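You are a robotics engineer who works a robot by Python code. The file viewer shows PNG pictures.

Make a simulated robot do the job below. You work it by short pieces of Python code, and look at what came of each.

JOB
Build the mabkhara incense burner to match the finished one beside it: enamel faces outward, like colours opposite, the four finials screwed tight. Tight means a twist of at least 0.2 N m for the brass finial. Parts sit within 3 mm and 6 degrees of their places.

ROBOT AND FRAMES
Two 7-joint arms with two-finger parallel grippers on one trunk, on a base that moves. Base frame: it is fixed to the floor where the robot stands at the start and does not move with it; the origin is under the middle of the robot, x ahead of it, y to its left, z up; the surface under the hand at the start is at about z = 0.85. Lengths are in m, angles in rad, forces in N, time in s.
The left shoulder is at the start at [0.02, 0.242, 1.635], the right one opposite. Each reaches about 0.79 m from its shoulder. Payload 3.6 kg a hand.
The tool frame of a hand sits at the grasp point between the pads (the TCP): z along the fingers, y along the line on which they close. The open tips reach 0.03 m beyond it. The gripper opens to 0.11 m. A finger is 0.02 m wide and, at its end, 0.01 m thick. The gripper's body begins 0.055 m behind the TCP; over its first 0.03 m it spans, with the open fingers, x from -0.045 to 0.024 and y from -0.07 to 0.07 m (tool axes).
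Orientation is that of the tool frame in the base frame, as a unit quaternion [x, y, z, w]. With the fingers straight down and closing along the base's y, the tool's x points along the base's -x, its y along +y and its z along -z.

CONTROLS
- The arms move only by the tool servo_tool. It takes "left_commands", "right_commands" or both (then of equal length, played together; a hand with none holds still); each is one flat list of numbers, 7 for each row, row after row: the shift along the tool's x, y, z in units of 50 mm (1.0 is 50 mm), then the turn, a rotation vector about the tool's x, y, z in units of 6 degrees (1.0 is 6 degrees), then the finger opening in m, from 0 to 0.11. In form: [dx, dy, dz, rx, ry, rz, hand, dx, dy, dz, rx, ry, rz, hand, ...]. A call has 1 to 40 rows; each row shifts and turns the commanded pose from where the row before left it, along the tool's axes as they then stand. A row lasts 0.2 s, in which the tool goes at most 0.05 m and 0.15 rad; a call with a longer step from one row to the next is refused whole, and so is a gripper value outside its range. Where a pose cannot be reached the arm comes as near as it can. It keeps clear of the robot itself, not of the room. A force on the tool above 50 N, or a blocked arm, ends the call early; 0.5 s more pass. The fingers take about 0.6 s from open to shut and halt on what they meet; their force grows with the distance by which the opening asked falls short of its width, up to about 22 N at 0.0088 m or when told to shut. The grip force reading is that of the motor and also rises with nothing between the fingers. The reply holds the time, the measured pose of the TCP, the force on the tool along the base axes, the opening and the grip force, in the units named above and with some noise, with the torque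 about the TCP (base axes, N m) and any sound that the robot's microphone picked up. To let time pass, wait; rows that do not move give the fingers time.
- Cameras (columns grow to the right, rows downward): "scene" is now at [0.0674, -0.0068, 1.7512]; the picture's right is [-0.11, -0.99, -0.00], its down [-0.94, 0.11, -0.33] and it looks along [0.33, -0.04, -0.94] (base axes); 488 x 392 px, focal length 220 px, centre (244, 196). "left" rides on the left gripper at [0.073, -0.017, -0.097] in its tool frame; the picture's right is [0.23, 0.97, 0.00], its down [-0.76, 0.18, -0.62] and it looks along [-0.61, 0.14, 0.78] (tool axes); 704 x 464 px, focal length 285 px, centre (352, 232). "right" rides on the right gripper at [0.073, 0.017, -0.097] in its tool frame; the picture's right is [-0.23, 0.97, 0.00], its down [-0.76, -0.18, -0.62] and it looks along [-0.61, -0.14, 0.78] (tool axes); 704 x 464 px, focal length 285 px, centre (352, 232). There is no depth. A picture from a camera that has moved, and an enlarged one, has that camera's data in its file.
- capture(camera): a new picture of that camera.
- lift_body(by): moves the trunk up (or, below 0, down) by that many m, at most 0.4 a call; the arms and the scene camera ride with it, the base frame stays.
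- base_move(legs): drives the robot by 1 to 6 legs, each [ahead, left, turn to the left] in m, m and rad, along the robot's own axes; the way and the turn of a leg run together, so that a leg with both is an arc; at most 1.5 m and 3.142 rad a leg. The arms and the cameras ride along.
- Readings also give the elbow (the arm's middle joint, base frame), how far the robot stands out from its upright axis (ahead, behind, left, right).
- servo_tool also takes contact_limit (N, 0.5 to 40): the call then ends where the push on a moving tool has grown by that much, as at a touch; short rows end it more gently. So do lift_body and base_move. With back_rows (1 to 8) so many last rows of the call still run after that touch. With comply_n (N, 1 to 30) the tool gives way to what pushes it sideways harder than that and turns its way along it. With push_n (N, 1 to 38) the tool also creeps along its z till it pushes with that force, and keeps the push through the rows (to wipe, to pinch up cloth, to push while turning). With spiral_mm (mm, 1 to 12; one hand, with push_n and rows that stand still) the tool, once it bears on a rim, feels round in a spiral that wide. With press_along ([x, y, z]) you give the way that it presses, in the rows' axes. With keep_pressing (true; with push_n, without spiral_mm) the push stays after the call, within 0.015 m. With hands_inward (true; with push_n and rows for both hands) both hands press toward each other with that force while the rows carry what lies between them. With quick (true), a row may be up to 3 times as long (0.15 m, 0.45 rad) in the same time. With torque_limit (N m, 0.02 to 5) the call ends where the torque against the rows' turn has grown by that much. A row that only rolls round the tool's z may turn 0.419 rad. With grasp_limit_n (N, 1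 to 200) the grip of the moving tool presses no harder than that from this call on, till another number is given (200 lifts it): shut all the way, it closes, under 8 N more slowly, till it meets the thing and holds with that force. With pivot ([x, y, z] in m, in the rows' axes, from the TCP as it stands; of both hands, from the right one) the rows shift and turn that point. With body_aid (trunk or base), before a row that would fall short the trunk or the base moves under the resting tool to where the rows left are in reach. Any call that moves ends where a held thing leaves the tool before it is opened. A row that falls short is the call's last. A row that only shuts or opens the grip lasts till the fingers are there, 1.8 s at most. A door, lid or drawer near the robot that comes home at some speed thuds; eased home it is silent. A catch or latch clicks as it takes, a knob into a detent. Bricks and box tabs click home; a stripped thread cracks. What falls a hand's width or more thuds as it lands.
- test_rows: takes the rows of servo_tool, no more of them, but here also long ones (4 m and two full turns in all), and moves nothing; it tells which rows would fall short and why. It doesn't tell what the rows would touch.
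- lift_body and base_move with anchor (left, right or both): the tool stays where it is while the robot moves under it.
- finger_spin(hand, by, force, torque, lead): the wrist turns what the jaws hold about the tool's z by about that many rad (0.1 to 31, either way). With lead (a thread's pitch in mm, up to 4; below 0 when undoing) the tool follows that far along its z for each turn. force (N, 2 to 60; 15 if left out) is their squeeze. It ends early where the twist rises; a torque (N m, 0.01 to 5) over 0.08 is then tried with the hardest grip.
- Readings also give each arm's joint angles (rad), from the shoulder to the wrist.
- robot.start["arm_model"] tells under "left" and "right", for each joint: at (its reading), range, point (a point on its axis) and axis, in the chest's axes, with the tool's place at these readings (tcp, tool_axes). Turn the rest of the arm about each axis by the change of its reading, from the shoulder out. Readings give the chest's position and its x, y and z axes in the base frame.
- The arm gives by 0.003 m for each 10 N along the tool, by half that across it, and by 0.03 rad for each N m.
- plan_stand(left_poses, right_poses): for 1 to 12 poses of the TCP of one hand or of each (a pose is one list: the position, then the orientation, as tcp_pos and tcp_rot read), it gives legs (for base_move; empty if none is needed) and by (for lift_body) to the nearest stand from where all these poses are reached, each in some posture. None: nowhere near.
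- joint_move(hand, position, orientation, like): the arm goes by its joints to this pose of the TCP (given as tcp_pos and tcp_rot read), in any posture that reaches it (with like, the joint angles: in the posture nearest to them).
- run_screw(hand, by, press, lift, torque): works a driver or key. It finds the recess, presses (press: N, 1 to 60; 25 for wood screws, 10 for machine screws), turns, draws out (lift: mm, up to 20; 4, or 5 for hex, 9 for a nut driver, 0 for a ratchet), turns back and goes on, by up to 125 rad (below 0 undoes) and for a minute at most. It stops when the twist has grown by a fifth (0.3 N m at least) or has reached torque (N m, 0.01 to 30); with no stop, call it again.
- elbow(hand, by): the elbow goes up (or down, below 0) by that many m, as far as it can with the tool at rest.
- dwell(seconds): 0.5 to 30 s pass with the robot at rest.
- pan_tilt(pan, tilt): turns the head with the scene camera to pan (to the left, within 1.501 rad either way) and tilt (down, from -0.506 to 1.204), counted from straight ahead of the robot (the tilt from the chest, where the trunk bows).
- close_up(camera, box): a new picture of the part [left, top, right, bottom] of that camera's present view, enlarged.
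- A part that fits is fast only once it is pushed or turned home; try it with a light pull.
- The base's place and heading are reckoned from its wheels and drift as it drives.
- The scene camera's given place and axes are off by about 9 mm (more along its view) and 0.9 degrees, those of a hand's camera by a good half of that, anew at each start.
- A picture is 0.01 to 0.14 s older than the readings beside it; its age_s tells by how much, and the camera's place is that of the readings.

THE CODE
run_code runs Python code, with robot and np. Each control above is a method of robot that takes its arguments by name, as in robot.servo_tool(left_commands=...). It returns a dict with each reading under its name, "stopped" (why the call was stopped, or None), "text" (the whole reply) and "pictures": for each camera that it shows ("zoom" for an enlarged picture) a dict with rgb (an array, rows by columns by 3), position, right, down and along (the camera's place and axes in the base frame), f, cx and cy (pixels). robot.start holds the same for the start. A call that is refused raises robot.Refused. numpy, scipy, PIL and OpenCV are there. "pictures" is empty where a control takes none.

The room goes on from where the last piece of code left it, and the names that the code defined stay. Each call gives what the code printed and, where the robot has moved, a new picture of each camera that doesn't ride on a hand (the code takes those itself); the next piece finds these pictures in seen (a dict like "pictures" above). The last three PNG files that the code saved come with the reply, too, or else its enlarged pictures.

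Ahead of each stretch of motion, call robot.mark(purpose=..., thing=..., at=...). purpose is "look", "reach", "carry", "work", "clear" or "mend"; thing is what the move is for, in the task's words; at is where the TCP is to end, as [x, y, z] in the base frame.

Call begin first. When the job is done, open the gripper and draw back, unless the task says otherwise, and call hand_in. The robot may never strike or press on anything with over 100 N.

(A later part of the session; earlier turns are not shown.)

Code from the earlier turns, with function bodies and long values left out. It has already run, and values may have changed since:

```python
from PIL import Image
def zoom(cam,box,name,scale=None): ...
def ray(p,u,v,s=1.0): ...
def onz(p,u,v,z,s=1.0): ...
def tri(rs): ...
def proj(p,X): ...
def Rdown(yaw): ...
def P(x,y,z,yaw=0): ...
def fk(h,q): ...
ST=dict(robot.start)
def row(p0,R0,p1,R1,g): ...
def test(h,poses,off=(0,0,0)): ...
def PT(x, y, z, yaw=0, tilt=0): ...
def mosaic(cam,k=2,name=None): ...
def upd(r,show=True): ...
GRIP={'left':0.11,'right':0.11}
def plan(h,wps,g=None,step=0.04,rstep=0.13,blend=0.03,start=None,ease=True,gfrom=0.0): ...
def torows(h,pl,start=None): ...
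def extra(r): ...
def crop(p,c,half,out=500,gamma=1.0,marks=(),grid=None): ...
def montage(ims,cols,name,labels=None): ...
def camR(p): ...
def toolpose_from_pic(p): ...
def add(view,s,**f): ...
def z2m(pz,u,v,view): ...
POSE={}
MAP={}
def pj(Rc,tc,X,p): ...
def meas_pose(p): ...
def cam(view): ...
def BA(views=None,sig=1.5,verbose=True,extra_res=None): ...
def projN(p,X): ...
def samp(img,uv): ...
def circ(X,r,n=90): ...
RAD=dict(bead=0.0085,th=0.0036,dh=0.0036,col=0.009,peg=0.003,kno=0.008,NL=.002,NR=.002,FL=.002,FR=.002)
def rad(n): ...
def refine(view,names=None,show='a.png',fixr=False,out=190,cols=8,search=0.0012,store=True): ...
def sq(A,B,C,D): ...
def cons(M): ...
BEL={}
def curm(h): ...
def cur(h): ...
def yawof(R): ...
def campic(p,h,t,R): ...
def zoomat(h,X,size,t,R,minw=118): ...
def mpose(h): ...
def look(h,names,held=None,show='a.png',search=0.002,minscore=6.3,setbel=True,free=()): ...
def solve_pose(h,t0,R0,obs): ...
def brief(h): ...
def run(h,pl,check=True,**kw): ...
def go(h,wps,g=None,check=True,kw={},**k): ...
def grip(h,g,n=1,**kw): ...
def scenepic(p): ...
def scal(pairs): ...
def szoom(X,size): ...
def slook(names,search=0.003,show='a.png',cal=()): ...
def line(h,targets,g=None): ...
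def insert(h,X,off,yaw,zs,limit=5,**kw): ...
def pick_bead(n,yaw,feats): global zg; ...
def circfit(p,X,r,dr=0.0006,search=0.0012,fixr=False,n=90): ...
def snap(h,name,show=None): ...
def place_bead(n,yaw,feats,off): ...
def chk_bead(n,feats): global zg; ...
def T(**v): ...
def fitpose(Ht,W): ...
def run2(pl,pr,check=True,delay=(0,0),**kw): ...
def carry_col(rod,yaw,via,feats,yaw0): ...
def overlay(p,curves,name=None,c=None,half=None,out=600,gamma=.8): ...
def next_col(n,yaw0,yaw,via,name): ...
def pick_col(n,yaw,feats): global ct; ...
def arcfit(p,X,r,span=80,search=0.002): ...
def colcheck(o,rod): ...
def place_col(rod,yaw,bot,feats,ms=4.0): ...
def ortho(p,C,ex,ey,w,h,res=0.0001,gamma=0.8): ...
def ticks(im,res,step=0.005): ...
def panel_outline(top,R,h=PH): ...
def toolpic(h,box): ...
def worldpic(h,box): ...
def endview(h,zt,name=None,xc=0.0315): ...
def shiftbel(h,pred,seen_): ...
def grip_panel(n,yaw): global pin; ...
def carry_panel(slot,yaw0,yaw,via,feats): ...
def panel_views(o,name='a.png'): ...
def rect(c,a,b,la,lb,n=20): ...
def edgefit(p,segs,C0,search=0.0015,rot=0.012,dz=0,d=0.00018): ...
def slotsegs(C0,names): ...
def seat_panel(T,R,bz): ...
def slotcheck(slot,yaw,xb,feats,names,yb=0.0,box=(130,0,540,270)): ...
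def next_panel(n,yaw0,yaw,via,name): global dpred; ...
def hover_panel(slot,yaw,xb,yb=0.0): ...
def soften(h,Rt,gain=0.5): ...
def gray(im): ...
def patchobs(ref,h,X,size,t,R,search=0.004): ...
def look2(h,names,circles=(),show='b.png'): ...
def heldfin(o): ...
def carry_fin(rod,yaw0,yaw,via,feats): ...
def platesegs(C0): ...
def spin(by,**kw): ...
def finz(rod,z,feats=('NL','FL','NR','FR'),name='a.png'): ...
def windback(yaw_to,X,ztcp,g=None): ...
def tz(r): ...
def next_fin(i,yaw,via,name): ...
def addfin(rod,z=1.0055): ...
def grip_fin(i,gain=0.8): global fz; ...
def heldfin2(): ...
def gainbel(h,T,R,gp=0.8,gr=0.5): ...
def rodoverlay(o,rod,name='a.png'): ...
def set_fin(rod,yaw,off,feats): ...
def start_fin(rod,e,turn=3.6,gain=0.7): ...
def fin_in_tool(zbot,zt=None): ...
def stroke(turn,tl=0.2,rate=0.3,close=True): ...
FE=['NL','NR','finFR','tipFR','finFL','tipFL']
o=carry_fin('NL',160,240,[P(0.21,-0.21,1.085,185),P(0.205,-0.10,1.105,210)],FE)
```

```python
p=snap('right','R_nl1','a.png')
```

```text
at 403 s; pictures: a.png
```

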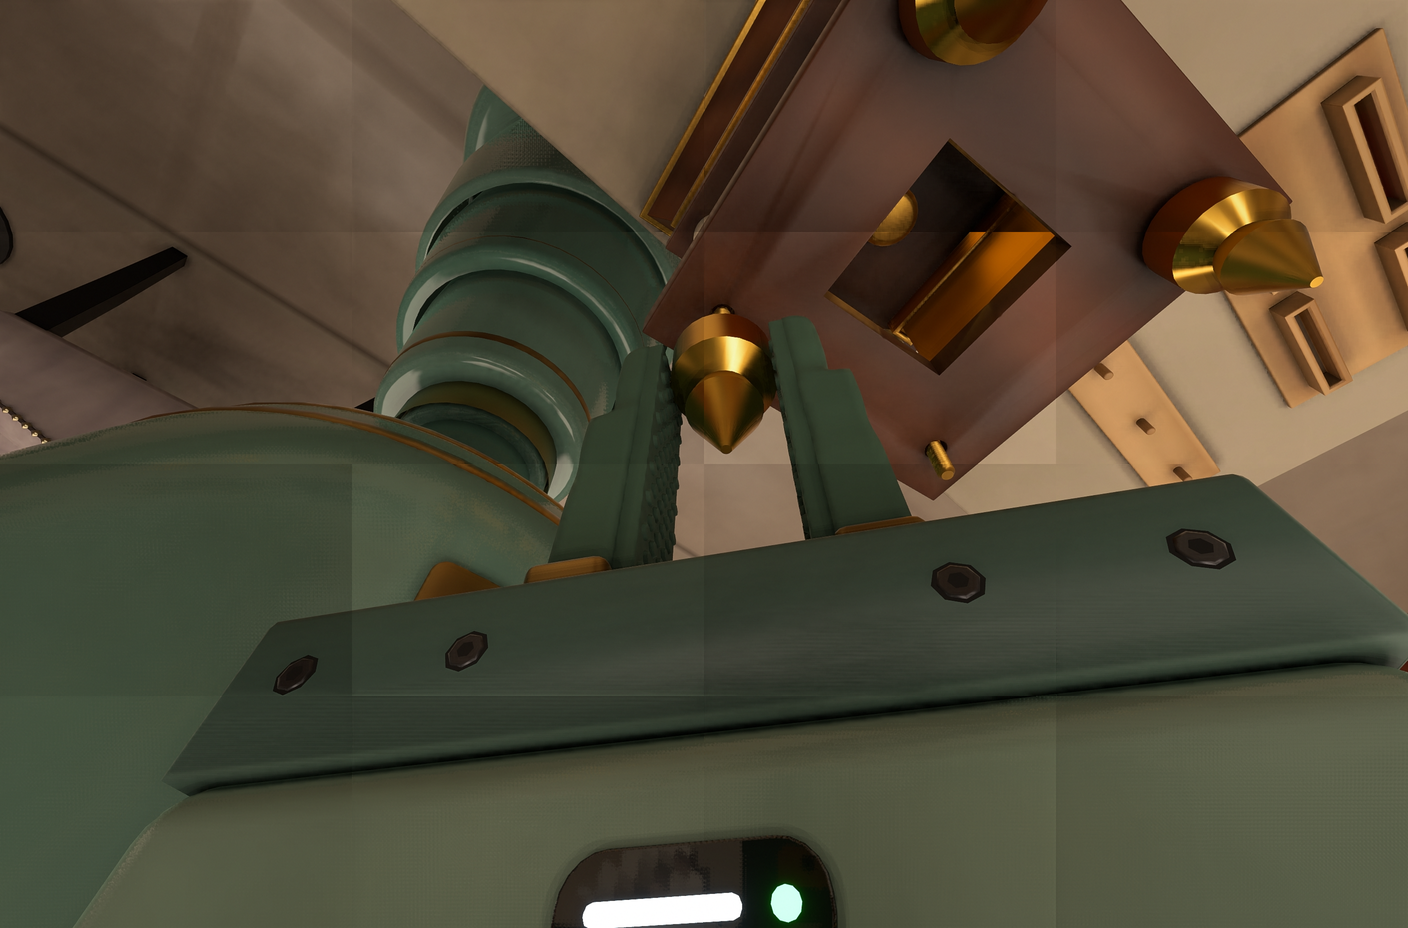

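```python
rodoverlay(o,'NL')
```

```text
at 403 s; pictures: a.png
```

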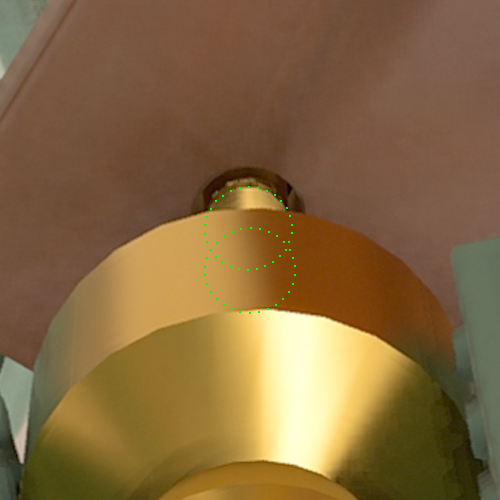

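```python
FE2=['NR','finFR','tipFR']
e,o=set_fin('NL',240,[-0.0001,0.0001],FE2)
```

```text
right t 404.1 p [0.2037 0.0224 1.0587] yaw -120.25 tilt [ 2.7 -0.7] F [-1.1, -0.3, -1.1] T [0.03, -0.01, 0.03] w 0.0249 gf 22.1 
   q [1.573, 0.129, -1.772, 2.047, 1.941, -1.695, -1.733] elb [0.2764, -0.2513, 1.2991] chest [-0.0554, -0.0006, 1.321] stopped None
  >> right joints allow a turn about the tool's z of: [3.665, -1.396]
   meas-target mm [ 0.2  0.5 -0.2] rows 2
loc [0.2035 0.0228 1.0586] yaw -120.02 tilt [ 2.6341 -1.1392] | vs meas mm [0.5898 0.6876 0.2146] mrad [-0.4182 -0.0732  4.3921]
    vs belief mm [-0.0357  0.9233 -0.3244] mrad [-1.1387 -2.6344 -0.4109]
    res px {'NR': [-0.0, 0.2], 'finFR': [0.3, -0.1], 'tipFR': [-0.2, -0.1]}
bottom - tip [0.0599 0.882  3.676 ]
right t 406.6 p [0.2026 0.022  1.0472] yaw -120.25 tilt [0. 0.] F [-1.3, -0.8, -1.3] T [0.04, 0.03, -0.04] w 0.0249 gf 21.9 
   q [1.545, 0.131, -1.787, 2.037, 1.906, -1.686, -1.74] elb [0.2734, -0.2549, 1.2885] chest [-0.0559, -0.0008, 1.321] stopped stopped in row 9 (right hand): the force on the tool changed by as much as was asked; the commanded pose now lies on the row's line, as far along as the tool got
  >> right joints allow a turn about the tool's z of: [3.84, -1.396]
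  >> stopped in row 9 (right hand): the force on the tool changed by as much as was asked; the commanded pose now lies on the row's line, as far along as the tool got
   meas-target mm [-0.9  0.1  1.8] rows 9
loc [0.2037 0.0216 1.0462] yaw -120.17 tilt [ 0.875  -0.4679] | vs meas mm [ 0.4315  0.4774 -0.1722] mrad [0.1693 0.0882 2.0487]
    res px {'finFR': [-0.0, -0.0]}
bottom - tip [ 0.2055 -0.2217 -8.7842]
at 407 s; pictures: scene, b.png
```

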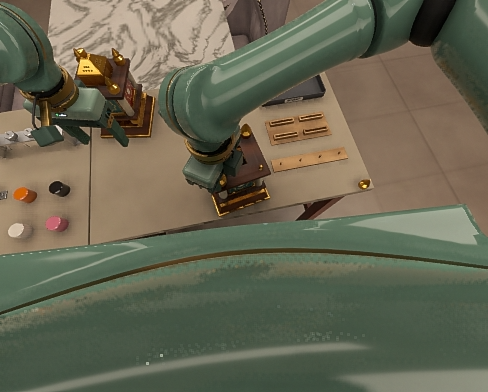

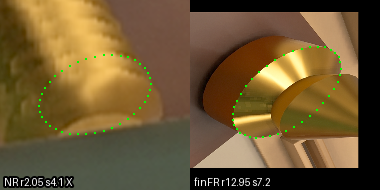

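```python
start_fin('NL',e,turn=3.6,gain=0.5)
```

```text
right t 409.8 p [0.204  0.0213 1.0458] yaw 33.35 tilt [-0.6  1.9] F [-1.8, -1.0, 7.3] T [0.0, 0.0, 0.02] w 0.0249 gf 21.8 
   q [1.957, -0.038, -2.126, 2.035, 1.941, -1.082, 1.662] elb [0.2633, -0.205, 1.4073] chest [-0.0556, 0.0001, 1.322] stopped None
  >> right joints allow a turn about the tool's z of: [1.92, -4.887]
depth mm 9.147495621684154
at 410 s; pictures: scene
```

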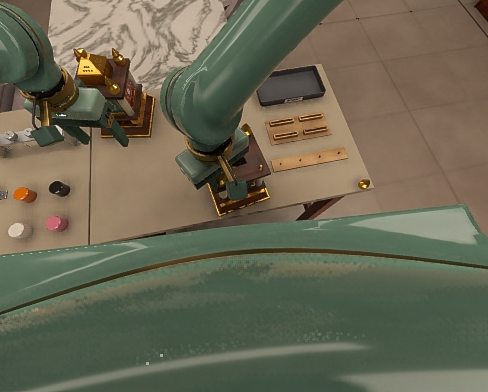

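```python
def rewind(turn,g=0.036,up=0.0):
    rows=[0,0,-up/0.05,0,0,0,0.0] if up else []
    rows+=[0,0,0,0,0,0,g]; n=int(np.ceil(turn/0.41))
    for i in range(n): rows+=[0,0,0,0,0,-turn/n/np.radians(6),g]
    tx=robot.test_rows(right_commands=rows)['text']; assert 'every row' in tx,tx
    r=upd(robot.servo_tool(right_commands=rows),False); BEL['right']=None; GRIP['right']=g; brief('right'); extra(r); return r
robot.mark(purpose='work',thing='screw the near left finial down',at=[0.2036,0.0217,1.042])
rewind(4.4,up=0.0015)
out,t0,R0=fin_in_tool(1.0095)
```

```text
right t 413.0 p [0.2046 0.0231 1.045 ] yaw -74.40 tilt [-2.8 -0.4] F [0.5, 0.0, -0.7] T [0.0, 0.02, 0.01] w 0.0357 gf 0.0 
   q [1.478, 0.141, -1.74, 2.03, 1.906, -1.766, -2.527] elb [0.2728, -0.2586, 1.2727] chest [-0.0554, 0.0006, 1.322] stopped None
  >> right joints allow a turn about the tool's z of: [6.283, -0.524]
   ring [ 0.2671 -0.662  20.2183] r 12.87 s 5.8
   ring [ 0.3655 -0.7073 -5.7817] r 1.19 s 7.3
at 413 s; pictures: scene, 1475_zoom.png, 1476_zoom.png
```

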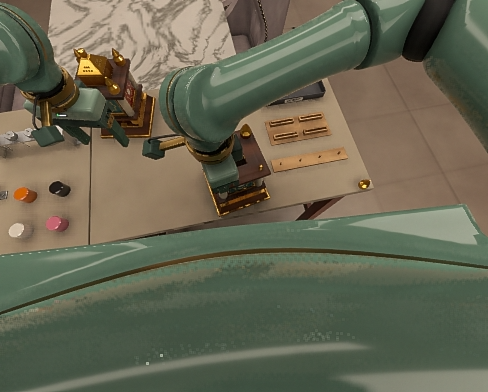

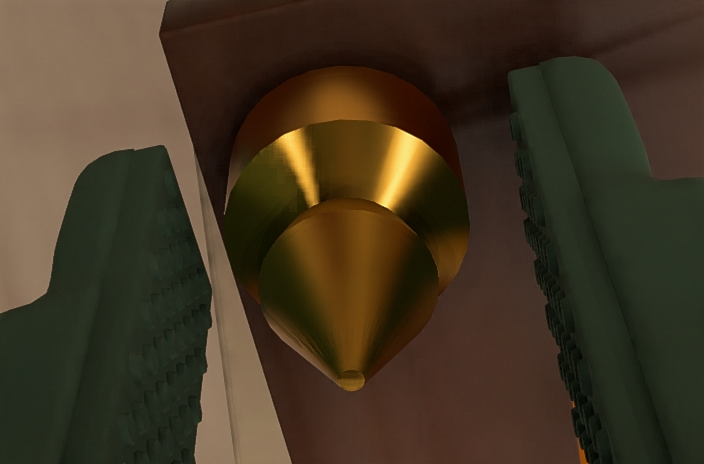

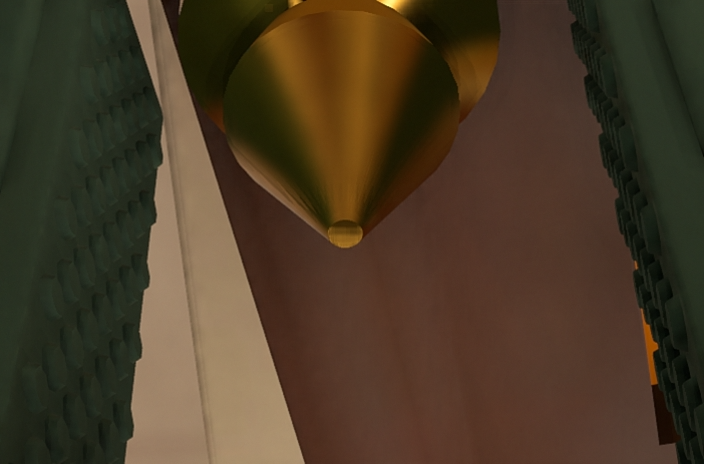

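```python
tot=3.6
for k in range(4):
    r=stroke(4.4,rate=0.4); tot+=4.4
    if r['stopped']: break
    F=np.array(ST['right_contact_force']); 
    if np.linalg.norm(F[:2])>6 or abs(F[2])>10: break
    rewind(4.4)
print(tot)
```

```text
right t 416.1 p [0.2043 0.0202 1.0439] yaw 33.24 tilt [-0.6  1.9] F [-1.6, 0.2, 1.3] T [-0.08, -0.07, 0.06] w 0.0255 gf 22.2 
   q [1.93, -0.037, -2.133, 2.028, 1.918, -1.087, 1.67] elb [0.2662, -0.2051, 1.4039] chest [-0.0567, 0.0008, 1.328] stopped None
  >> right joints allow a turn about the tool's z of: [1.92, -4.887]
rolled 4.197
right t 419.2 p [0.2048 0.0204 1.0436] yaw -74.06 tilt [-4.8  3.6] F [0.2, 0.2, -0.1] T [-0.05, -0.02, 0.0] w 0.0363 gf 0.1 
   q [1.47, 0.143, -1.754, 2.023, 1.885, -1.747, -2.545] elb [0.2695, -0.2575, 1.2745] chest [-0.0553, 0.0006, 1.3273] stopped None
  >> right joints allow a turn about the tool's z of: [6.283, -0.524]
right t 422.2 p [0.203  0.0224 1.0425] yaw 33.46 tilt [1.3 2.5] F [1.5, -1.4, 2.3] T [0.04, 0.0, -0.02] w 0.0248 gf 22.0 
   q [1.93, -0.044, -2.138, 2.026, 1.911, -1.08, 1.674] elb [0.2626, -0.206, 1.4067] chest [-0.0551, 0.0005, 1.3272] stopped None
  >> right joints allow a turn about the tool's z of: [1.92, -4.887]
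rolled 4.218999999999999
right t 425.8 p [0.2043 0.0222 1.0443] yaw -74.47 tilt [-6.  2.] F [0.0, -0.3, -0.9] T [-0.01, -0.05, -0.02] w 0.0357 gf 0.0 
   q [1.475, 0.141, -1.756, 2.025, 1.888, -1.745, -2.536] elb [0.2727, -0.2536, 1.2744] chest [-0.0565, 0.0014, 1.3268] stopped None
  >> right joints allow a turn about the tool's z of: [6.283, -0.524]
right t 428.9 p [0.2033 0.0207 1.0438] yaw 33.35 tilt [-3.3 -3.1] F [-1.9, -3.0, 1.3] T [-0.01, -0.03, -0.01] w 0.0249 gf 22.5 
   q [1.927, -0.045, -2.135, 2.023, 1.92, -1.089, 1.672] elb [0.2648, -0.2023, 1.4051] chest [-0.0571, 0.0001, 1.3272] stopped None
  >> right joints allow a turn about the tool's z of: [1.92, -4.887]
rolled 4.208
right t 432.4 p [0.2038 0.0226 1.0435] yaw -74.31 tilt [0. 0.] F [1.0, 0.3, -0.9] T [0.0, 0.02, 0.01] w 0.0358 gf 0.1 
   q [1.463, 0.14, -1.752, 2.019, 1.883, -1.758, -2.536] elb [0.2728, -0.2554, 1.2713] chest [-0.0569, 0.0006, 1.3271] stopped None
  >> right joints allow a turn about the tool's z of: [6.283, -0.524]
right t 435.9 p [0.204  0.0219 1.0418] yaw 33.46 tilt [2.7 5. ] F [-1.2, -0.1, 1.2] T [0.0, 0.01, -0.01] w 0.0254 gf 22.5 
   q [1.922, -0.031, -2.124, 2.03, 1.911, -1.101, 1.677] elb [0.2662, -0.2044, 1.3967] chest [-0.0551, 0.0004, 1.3237] stopped None
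  >> right joints allow a turn about the tool's z of: [1.745, -4.887]
rolled 4.213
right t 439.2 p [0.2044 0.0224 1.0415] yaw -74.31 tilt [ 0.4 -2.8] F [-0.7, 0.5, 0.0] T [0.0, 0.03, -0.03] w 0.0366 gf 0.1 
   q [1.466, 0.138, -1.756, 2.019, 1.883, -1.752, -2.538] elb [0.2694, -0.2568, 1.2729] chest [-0.0566, 0.0008, 1.3259] stopped None
  >> right joints allow a turn about the tool's z of: [6.283, -0.524]
21.200000000000003
at 439 s; pictures: scene
```

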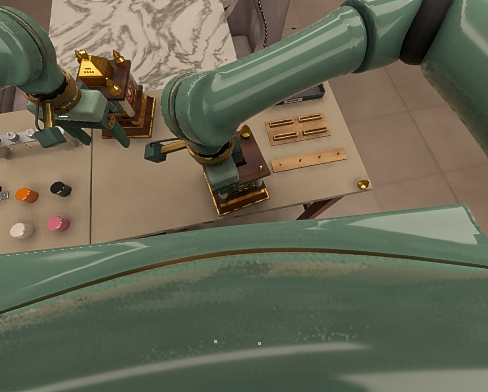

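```python
def finish(turn,nmax=3):
    global tot
    for k in range(nmax):
        r=stroke(turn,rate=turn/round(turn/0.3))
        if r['stopped']:
            r=upd(robot.servo_tool(right_commands=[0,0,0,0,0,0.35,0.0]*3),False); BEL['right']=None; brief('right'); extra(r); return True
        tot+=turn
        if ST['right_ft_torque'][2]>0.15 or k==nmax-1: return False
        rewind(turn)
    return False
print(finish(4.4,2),tot)
```

```text
right t 443.6 p [0.2039 0.0218 1.0414] yaw 47.54 tilt [-4.5  0.2] F [-0.4, 0.9, 1.7] T [0.01, 0.05, -0.2] w 0.0248 gf 22.2 
   q [1.873, -0.014, -2.103, 2.021, 1.899, -1.152, 1.447] elb [0.2651, -0.21, 1.3889] chest [-0.0572, 0.0012, 1.3278] stopped stopped in row 16 (right hand): the torque grew by the amount asked; the commanded pose is now the measured one
  >> right joints allow a turn about the tool's z of: [2.094, -4.712]
  >> stopped in row 16 (right hand): the torque grew by the amount asked; the commanded pose is now the measured one
rolled 3.985
right t 444.5 p [0.2038 0.0217 1.0414] yaw 41.94 tilt [-3.3  3. ] F [-0.8, -1.2, 1.5] T [0.06, 0.02, 0.19] w 0.0248 gf 22.2 
   q [1.883, -0.021, -2.112, 2.021, 1.901, -1.136, 1.536] elb [0.268, -0.209, 1.3922] chest [-0.0575, 0.0009, 1.3278] stopped None
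  >> right joints allow a turn about the tool's z of: [1.92, -4.712]
True 21.200000000000003
at 444 s; pictures: scene
```

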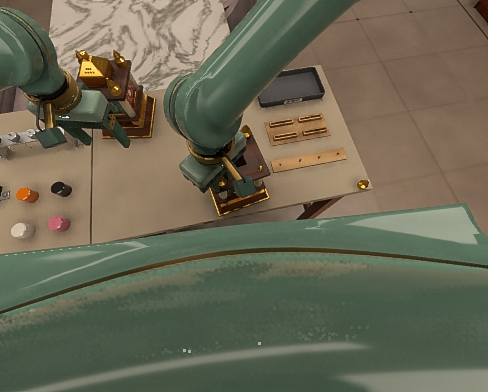

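```python
r=upd(robot.servo_tool(right_commands=[0,0,0,0,0,0.33,0.0]*3),False); BEL['right']=None; brief('right'); extra(r)
```

```text
right t 445.3 p [0.2038 0.0218 1.0414] yaw 36.11 tilt [-0.6  1.9] F [2.0, -0.1, -0.2] T [0.01, -0.03, 0.23] w 0.0248 gf 22.1 
   q [1.897, -0.028, -2.121, 2.023, 1.901, -1.117, 1.637] elb [0.2663, -0.2059, 1.3989] chest [-0.0569, 0.001, 1.3277] stopped None
  >> right joints allow a turn about the tool's z of: [1.92, -4.887]
at 445 s; pictures: scene
```

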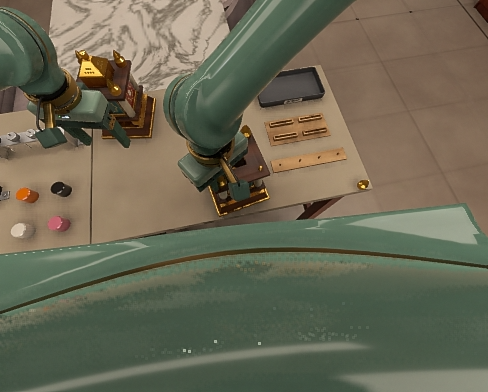

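```python
addfin('NL')
robot.mark(purpose='clear',thing='near left finial',at=[0.204,0.022,1.09])
grip('right',0.044)
next_fin(4,170,[P(0.21,-0.17,1.095,100)],'fourth finial')
```

```text
right t 445.9 p [0.2035 0.0223 1.0416] yaw 35.53 tilt [-3.1  3.2] F [0.6, -0.4, 0.8] T [0.01, -0.01, -0.01] w 0.0437 gf 0.0 
   q [1.899, -0.03, -2.121, 2.021, 1.902, -1.115, 1.646] elb [0.2639, -0.2052, 1.3971] chest [-0.0572, 0.0011, 1.3278] stopped None
  >> left_mean force: [-0.31, -0.05, -0.08]
  >> right_mean force: [0.65, -0.08, -0.76]
  >> right joints allow a turn about the tool's z of: [1.92, -4.887]
   meas-target mm [-0.3  0.5  0.2] rows 1
right t 450.6 p [ 0.2104 -0.3775  0.9361] yaw 169.56 tilt [-5.6  4.5] F [-0.1, 0.3, 0.4] T [0.0, -0.02, -0.01] w 0.0437 gf 0.1 
   q [1.442, 1.372, -2.126, 2.112, 1.428, -1.155, -1.754] elb [0.0431, -0.5435, 1.2985] chest [-0.0574, 0.0009, 1.328] stopped None
  >> right joints allow a turn about the tool's z of: [4.712, -1.222]
   meas-target mm [-4.8 -2.4  1.1] rows 21
loc [ 0.2096 -0.3781  0.9359] yaw 169.55 tilt [-5.953   3.9375] | vs meas mm [-0.6858  0.1861  0.2583] mrad [-0.2217  0.2768  0.0781]
    res px {'fin4': [0.2, -0.0], 'tip4': [-0.1, 0.1]}
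right t 451.8 p [ 0.2151 -0.3748  0.8857] yaw 169.56 tilt [0.2 2. ] F [-0.4, 0.4, 0.1] T [-0.05, -0.02, -0.01] w 0.0437 gf 0.1 
   q [1.314, 1.246, -2.138, 1.972, 1.304, -0.997, -1.733] elb [0.076, -0.5287, 1.2754] chest [-0.0574, 0.0008, 1.328] stopped None
  >> right joints allow a turn about the tool's z of: [4.712, -1.222]
   meas-target mm [-0.1  0.3 -0.3] rows 4
loc [ 0.2153 -0.3746  0.8852] yaw 169.52 tilt [0.7732 1.796 ] | vs meas mm [-0.0802 -0.0499 -0.1471] mrad [-0.0069  0.2478 -0.0009]
    vs belief mm [ 0.0741  0.4965 -0.8366] mrad [ 1.7992 -0.7657 -8.3384]
    res px {'fin4': [0.1, 0.1], 'tip4': [-0.0, -0.1], 'spe4': [-0.0, 0.0]}
finial in tool [ 0.0086  0.5403 20.2624]
at 452 s; pictures: scene, c.png
```

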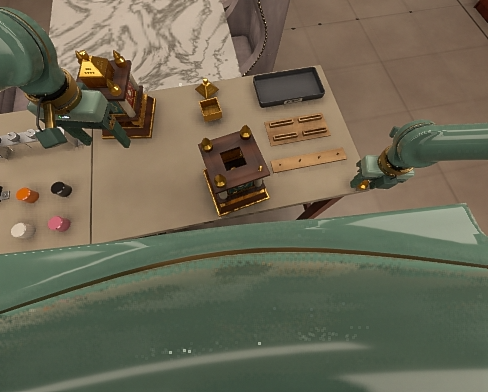

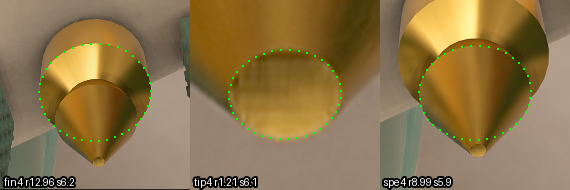

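```python
grip_fin(4)
X=MAP['NR']; p0,_=cur('right'); zh=X[2]+fz+0.015
robot.mark(purpose='carry',thing='finial onto the near right rod',at=[X[0],X[1],zh])
go('right',[P(p0[0],p0[1],0.94,172),P(0.22,-0.24,1.075,220),P(0.224,-0.13,1.10,255),P(X[0],X[1],zh+0.037,275)],step=0.04,rstep=0.14,blend=0.02)
o=look('right',['NR','finFR','tipFR','finNL','finFL'],held={'fin':([0,0,fz],0.0129),'tip':([0,0,fz-0.026],0.00118)},show='b.png',search=0.003,minscore=5.0)
heldfin(o)
```

```text
right t 452.4 p [ 0.2155 -0.374   0.8853] yaw 169.56 tilt [0.2 2. ] F [-0.2, -0.9, 2.1] T [-0.01, 0.03, -0.02] w 0.0246 gf 22.0 
   q [1.316, 1.25, -2.138, 1.974, 1.304, -0.998, -1.735] elb [0.0746, -0.5289, 1.2754] chest [-0.0577, 0.0009, 1.3281] stopped None
  >> right joints allow a turn about the tool's z of: [4.712, -1.222]
   meas-target mm [ 0.3  1.  -0.5] rows 2
fz 0.020550806466075877
right t 456.0 p [ 0.2265 -0.0667  1.0902] yaw -84.65 tilt [-2.8 -0.1] F [0.2, 0.2, -0.8] T [0.0, 0.01, -0.03] w 0.0246 gf 22.3 
   q [1.693, 0.435, -1.801, 2.22, 1.997, -1.644, -2.525] elb [0.2572, -0.3477, 1.3403] chest [-0.0562, -0.0, 1.3268] stopped None
  >> right joints allow a turn about the tool's z of: [6.283, -0.524]
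   meas-target mm [-0.2  0.7 -1. ] rows 16
loc [ 0.2267 -0.0661  1.0897] yaw -84.56 tilt [-2.7185 -2.0496] | vs meas mm [ 0.3501  1.0055 -0.3005] mrad [-0.0894  0.0679  2.6091]
    vs belief mm [ 0.0359  1.285  -1.5536] mrad [-2.0391  2.7263  7.7006]
    res px {'NR': [0.0, 0.0], 'finFR': [0.0, 0.1], 'tipFR': [-0.0, -0.2]}
    held fin [ 0.2466  0.0558 20.5508] r 12.91
    held tip [ 0.24   -0.0004 -5.4492] r 1.18
shoulder [ 0.2466  0.0558 20.5508] tip [ 0.24   -0.0004 -5.4492]
at 456 s; pictures: scene, b.png
```

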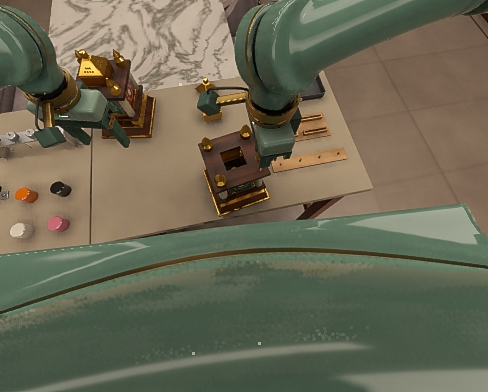

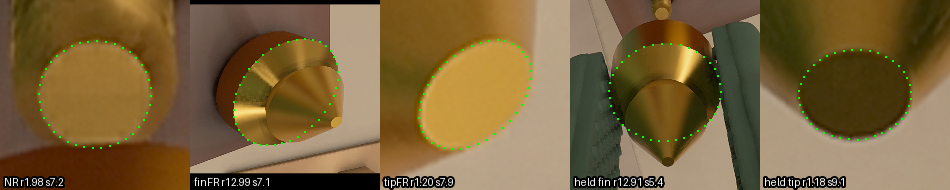

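```python
e,o=set_fin('NR',275,[0.00025,0.0001],['finFR','tipFR'])
```

```text
right t 456.8 p [ 0.2269 -0.0671  1.0584] yaw -84.89 tilt [-1.2 -4.3] F [0.1, -1.1, -1.3] T [0.04, 0.02, 0.02] w 0.0246 gf 22.2 
   q [1.613, 0.436, -1.838, 2.199, 1.888, -1.625, -2.536] elb [0.2578, -0.3516, 1.316] chest [-0.0564, 0.0004, 1.3268] stopped None
  >> right joints allow a turn about the tool's z of: [5.934, -0.524]
   meas-target mm [0.3 0.5 0.2] rows 2
loc [ 0.2276 -0.0679  1.0582] yaw -84.88 tilt [-1.5617 -3.0592] | vs meas mm [0.3931 0.1654 0.1417] mrad [ 0.0455 -0.179   0.132 ]
    vs belief mm [ 1.05   -0.2976  0.018 ] mrad [-3.0575  1.565   2.1603]
    res px {'finFR': [0.0, 0.0], 'tipFR': [0.0, -0.0]}
bottom - tip [ 0.9939 -0.4062  4.0173]
right t 459.5 p [ 0.226  -0.0685  1.0446] yaw -85.22 tilt [ 0.2 -5.7] F [0.3, -2.6, -2.4] T [-0.07, -0.02, -0.02] w 0.0246 gf 22.1 
   q [1.583, 0.428, -1.855, 2.189, 1.847, -1.618, -2.524] elb [0.2592, -0.3463, 1.3032] chest [-0.056, -0.0, 1.3268] stopped stopped in row 9 (right hand): the force on the tool changed by as much as was asked; the commanded pose now lies on the row's line, as far along as the tool got
  >> right joints allow a turn about the tool's z of: [5.934, -0.524]
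  >> stopped in row 9 (right hand): the force on the tool changed by as much as was asked; the commanded pose now lies on the row's line, as far along as the tool got
   meas-target mm [-0.6 -0.9 -0.1] rows 9
loc [ 0.2268 -0.0673  1.0451] yaw -85.08 tilt [ 1.2474 -5.0961] | vs meas mm [0.3546 0.7975 0.3043] mrad [0.3326 0.0545 1.5684]
    res px {'finFR': [-0.1, -0.1], 'tipFR': [0.1, 0.1]}
bottom - tip [ 0.3139  0.1171 -9.1216]
at 459 s; pictures: scene, b.png
```

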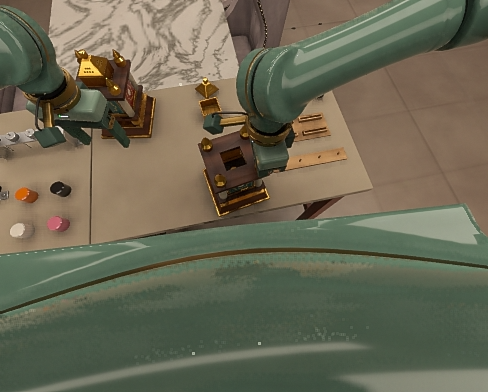

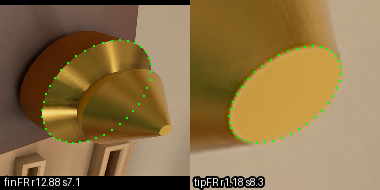

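```python
start_fin('NR',e,turn=5.1,gain=0.5)
assert not ST['stopped']
tot=5.1
rewind(5.2,up=0.0012)
out,t0,R0=fin_in_tool(1.009)
```

```text
right t 463.8 p [ 0.2264 -0.0663  1.0449] yaw -17.25 tilt [0.3 2. ] F [1.0, -1.0, 4.2] T [-0.02, 0.05, -0.01] w 0.0246 gf 21.9 
   q [1.991, 0.223, -2.26, 2.189, 1.819, -1.03, 2.428] elb [0.2585, -0.2886, 1.4177] chest [-0.0561, 0.0001, 1.3268] stopped None
  >> right joints allow a turn about the tool's z of: [0.698, -5.585]
depth mm 9.306479393116351
right t 467.5 p [ 0.2267 -0.0659  1.0439] yaw -78.97 tilt [ 4.6 -3.8] F [-0.8, 1.1, -0.5] T [0.0, 0.01, 0.03] w 0.0357 gf 0.0 
   q [1.597, 0.422, -1.874, 2.187, 1.836, -1.59, -2.641] elb [0.2563, -0.3427, 1.3085] chest [-0.0561, 0.0003, 1.3268] stopped None
  >> right joints allow a turn about the tool's z of: [5.76, -0.349]
   ring [ 0.229  -0.2519 19.3764] r 12.82 s 6.7
   ring [ 0.2633 -0.212  -6.6236] r 1.17 s 9.2
at 467 s; pictures: scene, 1541_zoom.png, 1542_zoom.png
```

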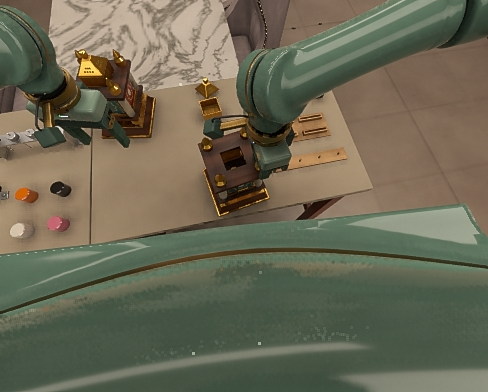

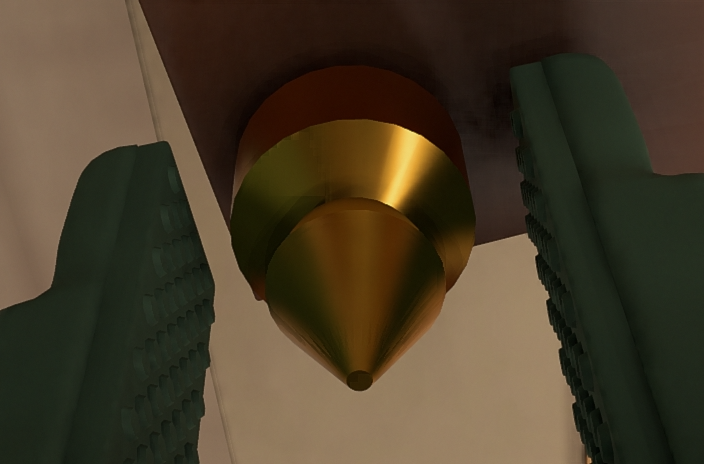

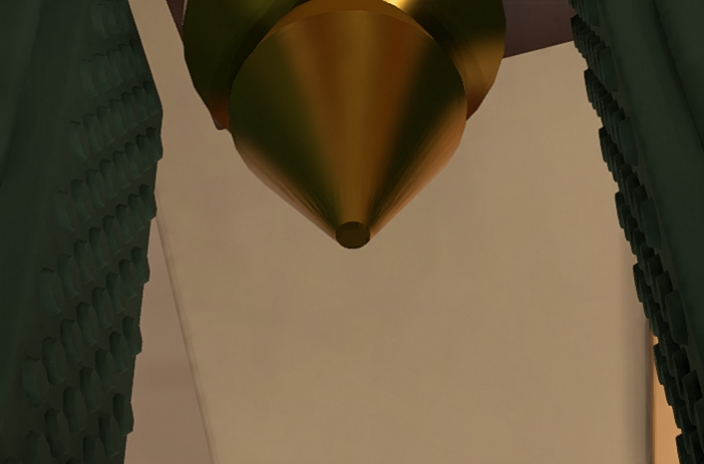

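```python
ok=True
for k in range(3):
    r=stroke(5.2,rate=0.4); tot+=5.2
    F=np.array(ST['right_contact_force'])
    if r['stopped'] or np.linalg.norm(F[:2])>6 or abs(F[2])>10: ok=False; break
    rewind(5.2)
print(tot,ok)
if ok: print(finish(5.2,2),tot)
```

```text
right t 471.0 p [ 0.2254 -0.0674  1.0442] yaw -17.72 tilt [ 3.6 -2.6] F [0.1, 0.1, 1.3] T [-0.02, 0.06, -0.02] w 0.0247 gf 21.9 
   q [1.991, 0.216, -2.262, 2.189, 1.815, -1.031, 2.438] elb [0.2601, -0.2841, 1.4195] chest [-0.0571, 0.0012, 1.3258] stopped None
  >> right joints allow a turn about the tool's z of: [0.698, -5.585]
rolled 5.079000000000001
right t 474.5 p [ 0.2258 -0.0686  1.0427] yaw -79.29 tilt [ 4.6 -3.8] F [-0.4, -0.4, -0.3] T [-0.01, -0.01, -0.01] w 0.0357 gf 0.0 
   q [1.599, 0.424, -1.878, 2.189, 1.831, -1.587, -2.635] elb [0.2589, -0.3433, 1.3078] chest [-0.0571, 0.0014, 1.3258] stopped None
  >> right joints allow a turn about the tool's z of: [5.76, -0.349]
right t 478.0 p [ 0.2263 -0.0676  1.0421] yaw -17.72 tilt [ 1.7 -2.3] F [1.8, -1.3, 1.6] T [-0.05, -0.07, 0.01] w 0.0247 gf 21.7 
   q [1.977, 0.218, -2.267, 2.182, 1.803, -1.026, 2.438] elb [0.2604, -0.2871, 1.4164] chest [-0.0564, 0.0003, 1.3279] stopped None
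  >> right joints allow a turn about the tool's z of: [0.698, -5.585]
rolled 5.073
right t 481.5 p [ 0.2261 -0.0671  1.0404] yaw -79.29 tilt [ 4.9 -6.6] F [0.3, 0.3, 0.3] T [0.0, 0.0, 0.01] w 0.0358 gf 0.1 
   q [1.592, 0.422, -1.873, 2.19, 1.833, -1.599, -2.625] elb [0.2608, -0.3441, 1.3072] chest [-0.0565, 0.0016, 1.3242] stopped None
  >> right joints allow a turn about the tool's z of: [5.76, -0.349]
right t 484.9 p [ 0.2264 -0.0672  1.0399] yaw -17.38 tilt [-2.   0.3] F [-0.8, -0.1, 2.3] T [0.01, -0.04, 0.04] w 0.0249 gf 22.0 
   q [1.967, 0.223, -2.262, 2.182, 1.796, -1.035, 2.436] elb [0.2591, -0.2897, 1.4158] chest [-0.0569, -0.0004, 1.3284] stopped None
  >> right joints allow a turn about the tool's z of: [0.698, -5.585]
rolled 5.061
right t 488.4 p [ 0.226  -0.0677  1.0408] yaw -79.13 tilt [ 1.5 -1.3] F [-0.3, 0.4, -0.2] T [0.0, -0.01, 0.02] w 0.036 gf 0.1 
   q [1.597, 0.421, -1.883, 2.187, 1.826, -1.581, -2.637] elb [0.2587, -0.3458, 1.3103] chest [-0.0567, -0.0003, 1.325] stopped None
  >> right joints allow a turn about the tool's z of: [5.76, -0.349]
20.7 True
right t 493.3 p [ 0.2261 -0.0675  1.0406] yaw -16.91 tilt [-0.6 -4. ] F [-1.6, -0.8, 1.6] T [0.04, -0.01, -0.11] w 0.0249 gf 22.3 
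   q [1.946, 0.223, -2.26, 2.171, 1.787, -1.047, 2.433] elb [0.2612, -0.29, 1.4134] chest [-0.0571, 0.001, 1.3324] stopped stopped in row 18 (right hand): the torque grew by the amount asked; the commanded pose is now the measured one
  >> right joints allow a turn about the tool's z of: [0.698, -5.585]
  >> stopped in row 18 (right hand): the torque grew by the amount asked; the commanded pose is now the measured one
rolled 5.07
right t 494.4 p [ 0.2261 -0.0675  1.0406] yaw -22.49 tilt [-0.8 -3.9] F [-1.6, -0.3, 0.1] T [0.01, -0.02, 0.22] w 0.0249 gf 22.2 
   q [1.953, 0.218, -2.267, 2.173, 1.787, -1.035, 2.529] elb [0.2598, -0.2871, 1.4135] chest [-0.0569, 0.001, 1.3323] stopped None
  >> right joints allow a turn about the tool's z of: [0.698, -5.76]
True 20.7
at 494 s; pictures: scene
```

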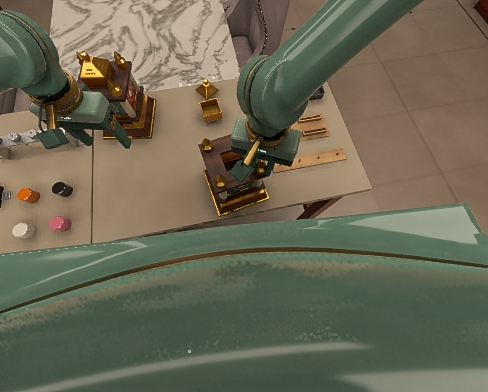

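```python
r=upd(robot.servo_tool(right_commands=[0,0,0,0,0,0.35,0.0]*3),False); BEL['right']=None; brief('right'); extra(r)
addfin('NR')
o=look('right',['finFR','tipFR','finFL','tipFL','finNL','tipNL'],show='b.png',search=0.003,minscore=4.8)
p=snap('right','R_nr2','a.png')
```

```text
right t 495.2 p [ 0.2262 -0.0675  1.0406] yaw -28.71 tilt [-0.5 -1.9] F [-0.5, 0.3, 1.4] T [-0.03, 0.05, 0.25] w 0.0249 gf 22.0 
   q [1.962, 0.211, -2.276, 2.171, 1.787, -1.021, 2.63] elb [0.2579, -0.2863, 1.4159] chest [-0.057, 0.0011, 1.3324] stopped None
  >> right joints allow a turn about the tool's z of: [0.349, -5.76]
loc [ 0.2252 -0.0663  1.0391] yaw -28.41 tilt [-0.4693 -2.6128] | vs meas mm [-1.0499  1.1295 -0.3383] mrad [-0.1751  0.3086  4.822 ]
    res px {'finFL': [0.0, -0.1]}
at 495 s; pictures: scene, b.png, a.png
```

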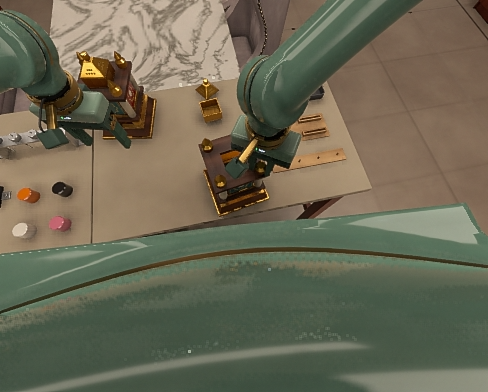

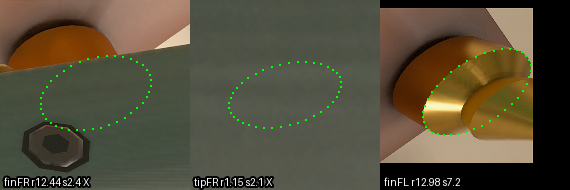

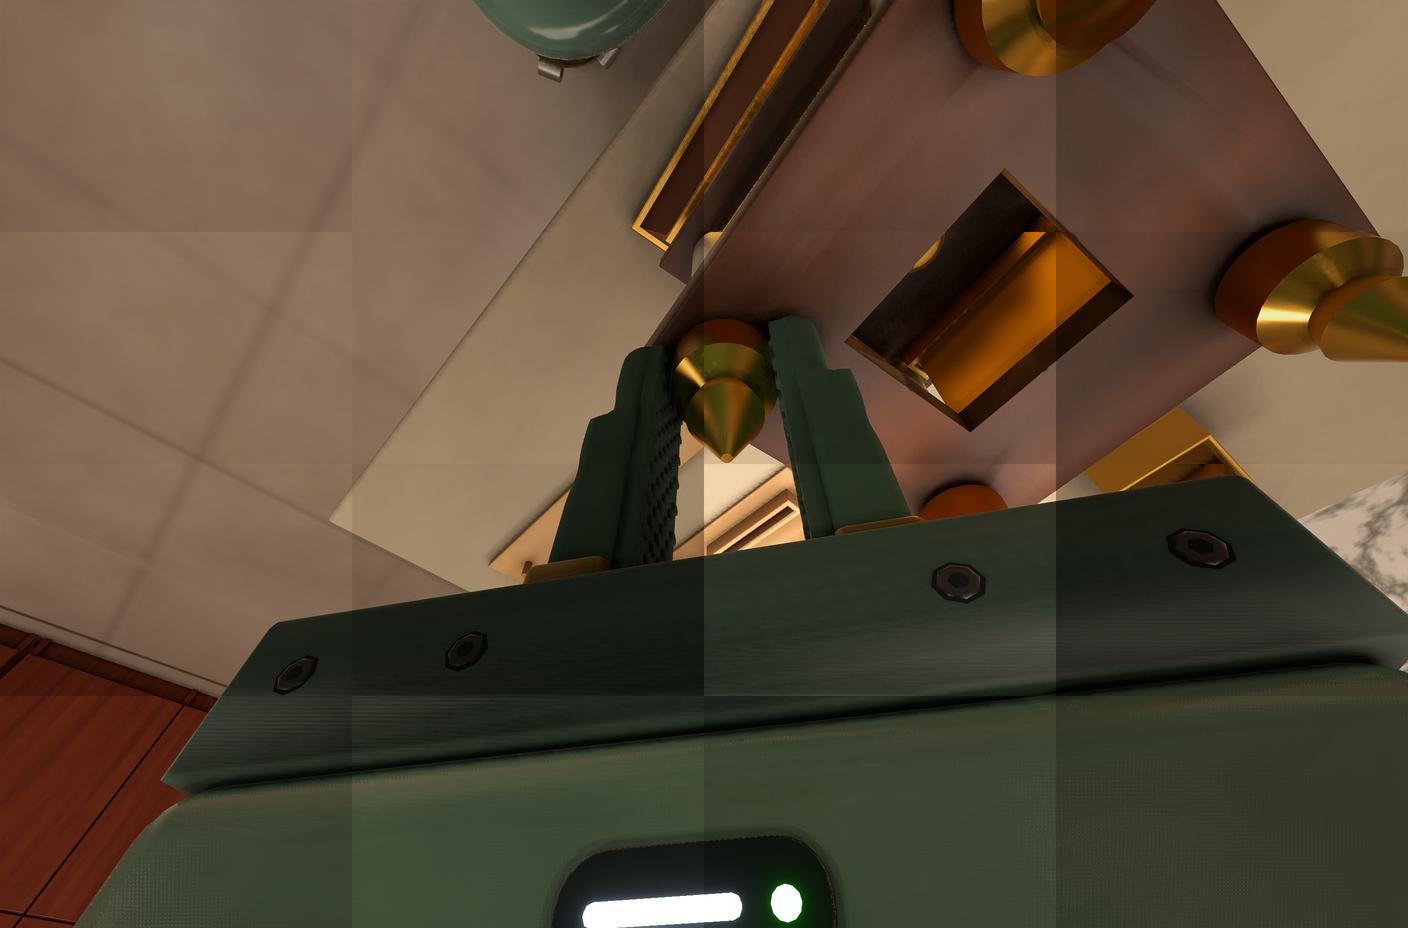

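```python
z1=robot.close_up(camera='scene',box=[170,70,250,134])['pictures']['zoom']
z2=robot.close_up(camera='scene',box=[65,40,165,120])['pictures']['zoom']
Image.fromarray(z1['rgb']).resize((976,784),Image.LANCZOS).save('a.png'); Image.fromarray(z2['rgb']).resize((976,784),Image.LANCZOS).save('b.png')
p=snap('left','L_park','c.png')
```

```text
at 495 s; pictures: a.png, b.png, c.png
```

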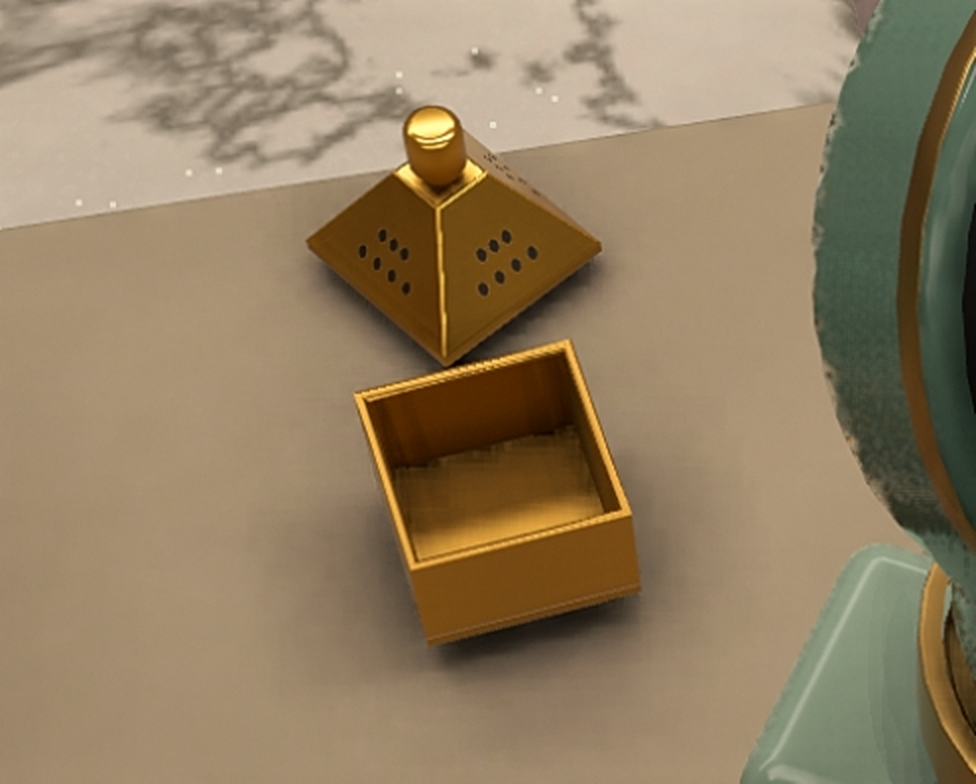

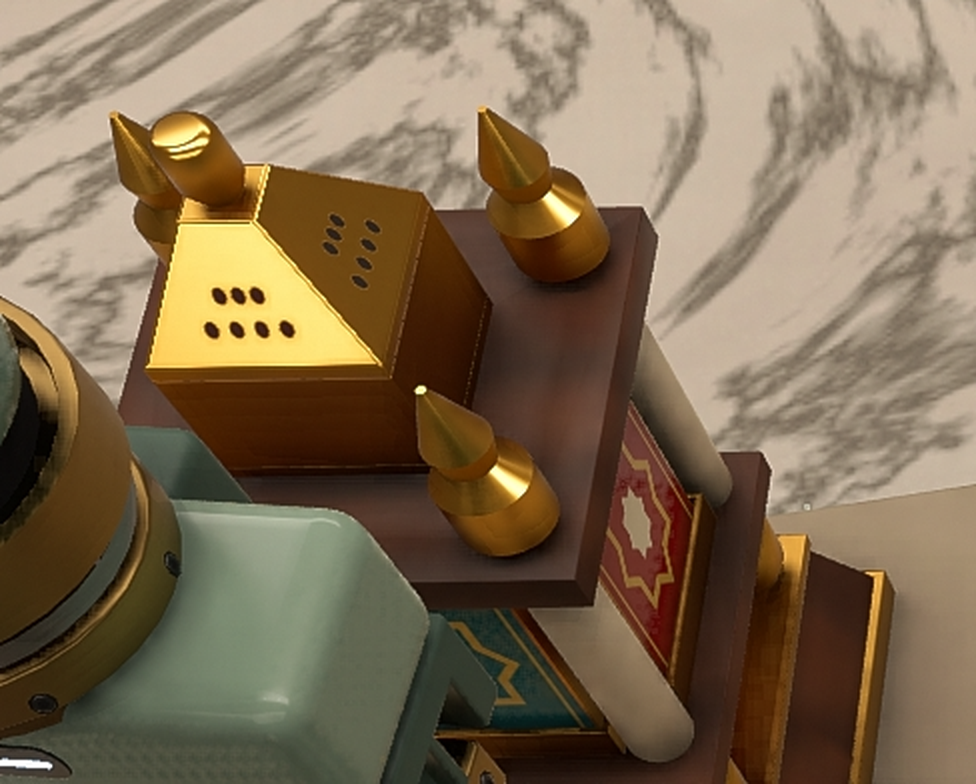

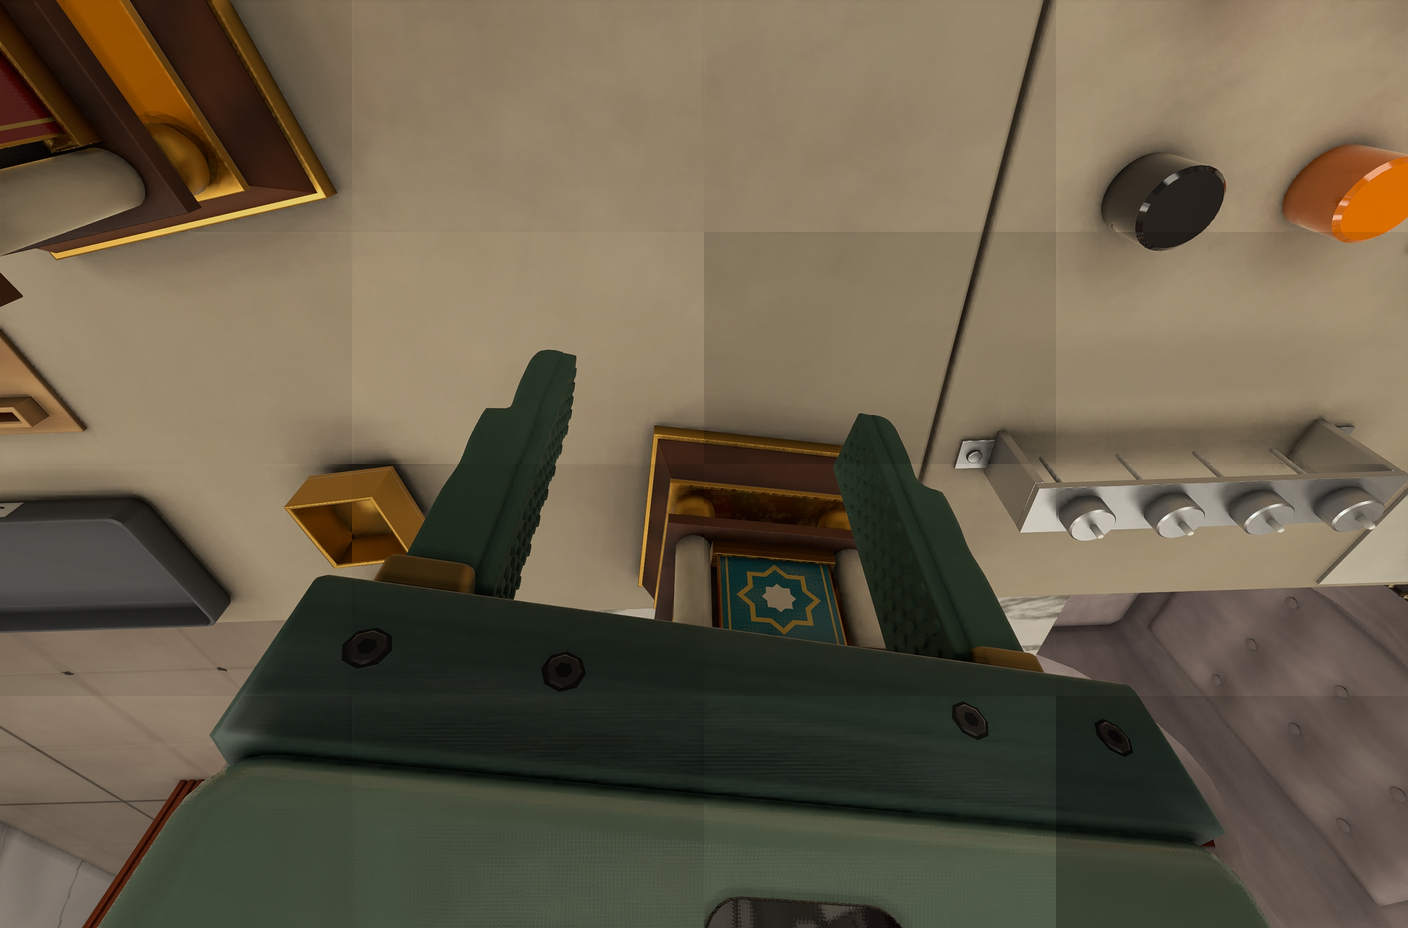

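```python
def views(X,half_m,names,out=380,fn='a.png',curves=()):
    ims=[];labs=[]
    for n in names:
        p=cam(n) if isinstance(n,str) else n[1]; X=np.array(X); d=(X-p['position'])@p['along']
        if d<0.05: continue
        uv=projN(p,X); H,W=p['rgb'].shape[:2]
        if not(0<uv[0]<W and 0<uv[1]<H): continue
        ims.append(crop(p,uv,half_m*p['f']/d,out,gamma=.7,marks=[projN(p,np.array(c)) for c in curves])); labs.append(n if isinstance(n,str) else n[0])
    montage(ims,4,fn,labs); return labs
print(views([0.513,0.041,0.87],0.07,list(POSE.keys())+['L_park']))
print(views([0.614,0.05,0.87],0.07,list(POSE.keys()),fn='b.png'))
```

```text
['L0', 'L1', 'L2', 'L3', 'R3', 'R0', 'R1', 'L6', 'L7', 'L8', 'L10', 'R4', 'R5', 'R6', 'R7', 'R8', 'R9', 'R10', 'R11', 'R12', 'R13', 'L11', 'R_fl2', 'R_nr2', 'L_park', 'L_park']
['L0', 'L1', 'L2', 'L3', 'R3', 'R0', 'R1', 'L6', 'L7', 'L8', 'L10', 'R4', 'R5', 'R6', 'R7', 'R8', 'R9', 'R10', 'R11', 'R12', 'R13', 'L11', 'R_fl2', 'R_nr2', 'L_park']
at 495 s; pictures: none, as the robot has not moved
```

```python
import os; print(os.getcwd(),[(f,os.path.getsize(f)) for f in ('a.png','b.png')])
print(views([0.513,0.041,0.87],0.06,['L6','L7','L8','R4','R8','R10','R12','L11','R_fl2','L_park','L10','R13'],out=350))
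print(views([0.614,0.05,0.87],0.06,['L6','L7','L8','R4','R8','R10','R12','L11','R_fl2','R9','L10','R13'],fn='b.png',out=350))
```

```text
/workdir/runs/start0 [('a.png', 4042254), ('b.png', 4008472)]
['L6', 'L7', 'L8', 'R4', 'R8', 'R10', 'R12', 'L11', 'R_fl2', 'L_park', 'L10', 'R13']
['L6', 'L7', 'L8', 'R4', 'R8', 'R10', 'R12', 'L11', 'R_fl2', 'R9', 'L10', 'R13']
at 495 s; pictures: a.png, b.png
```

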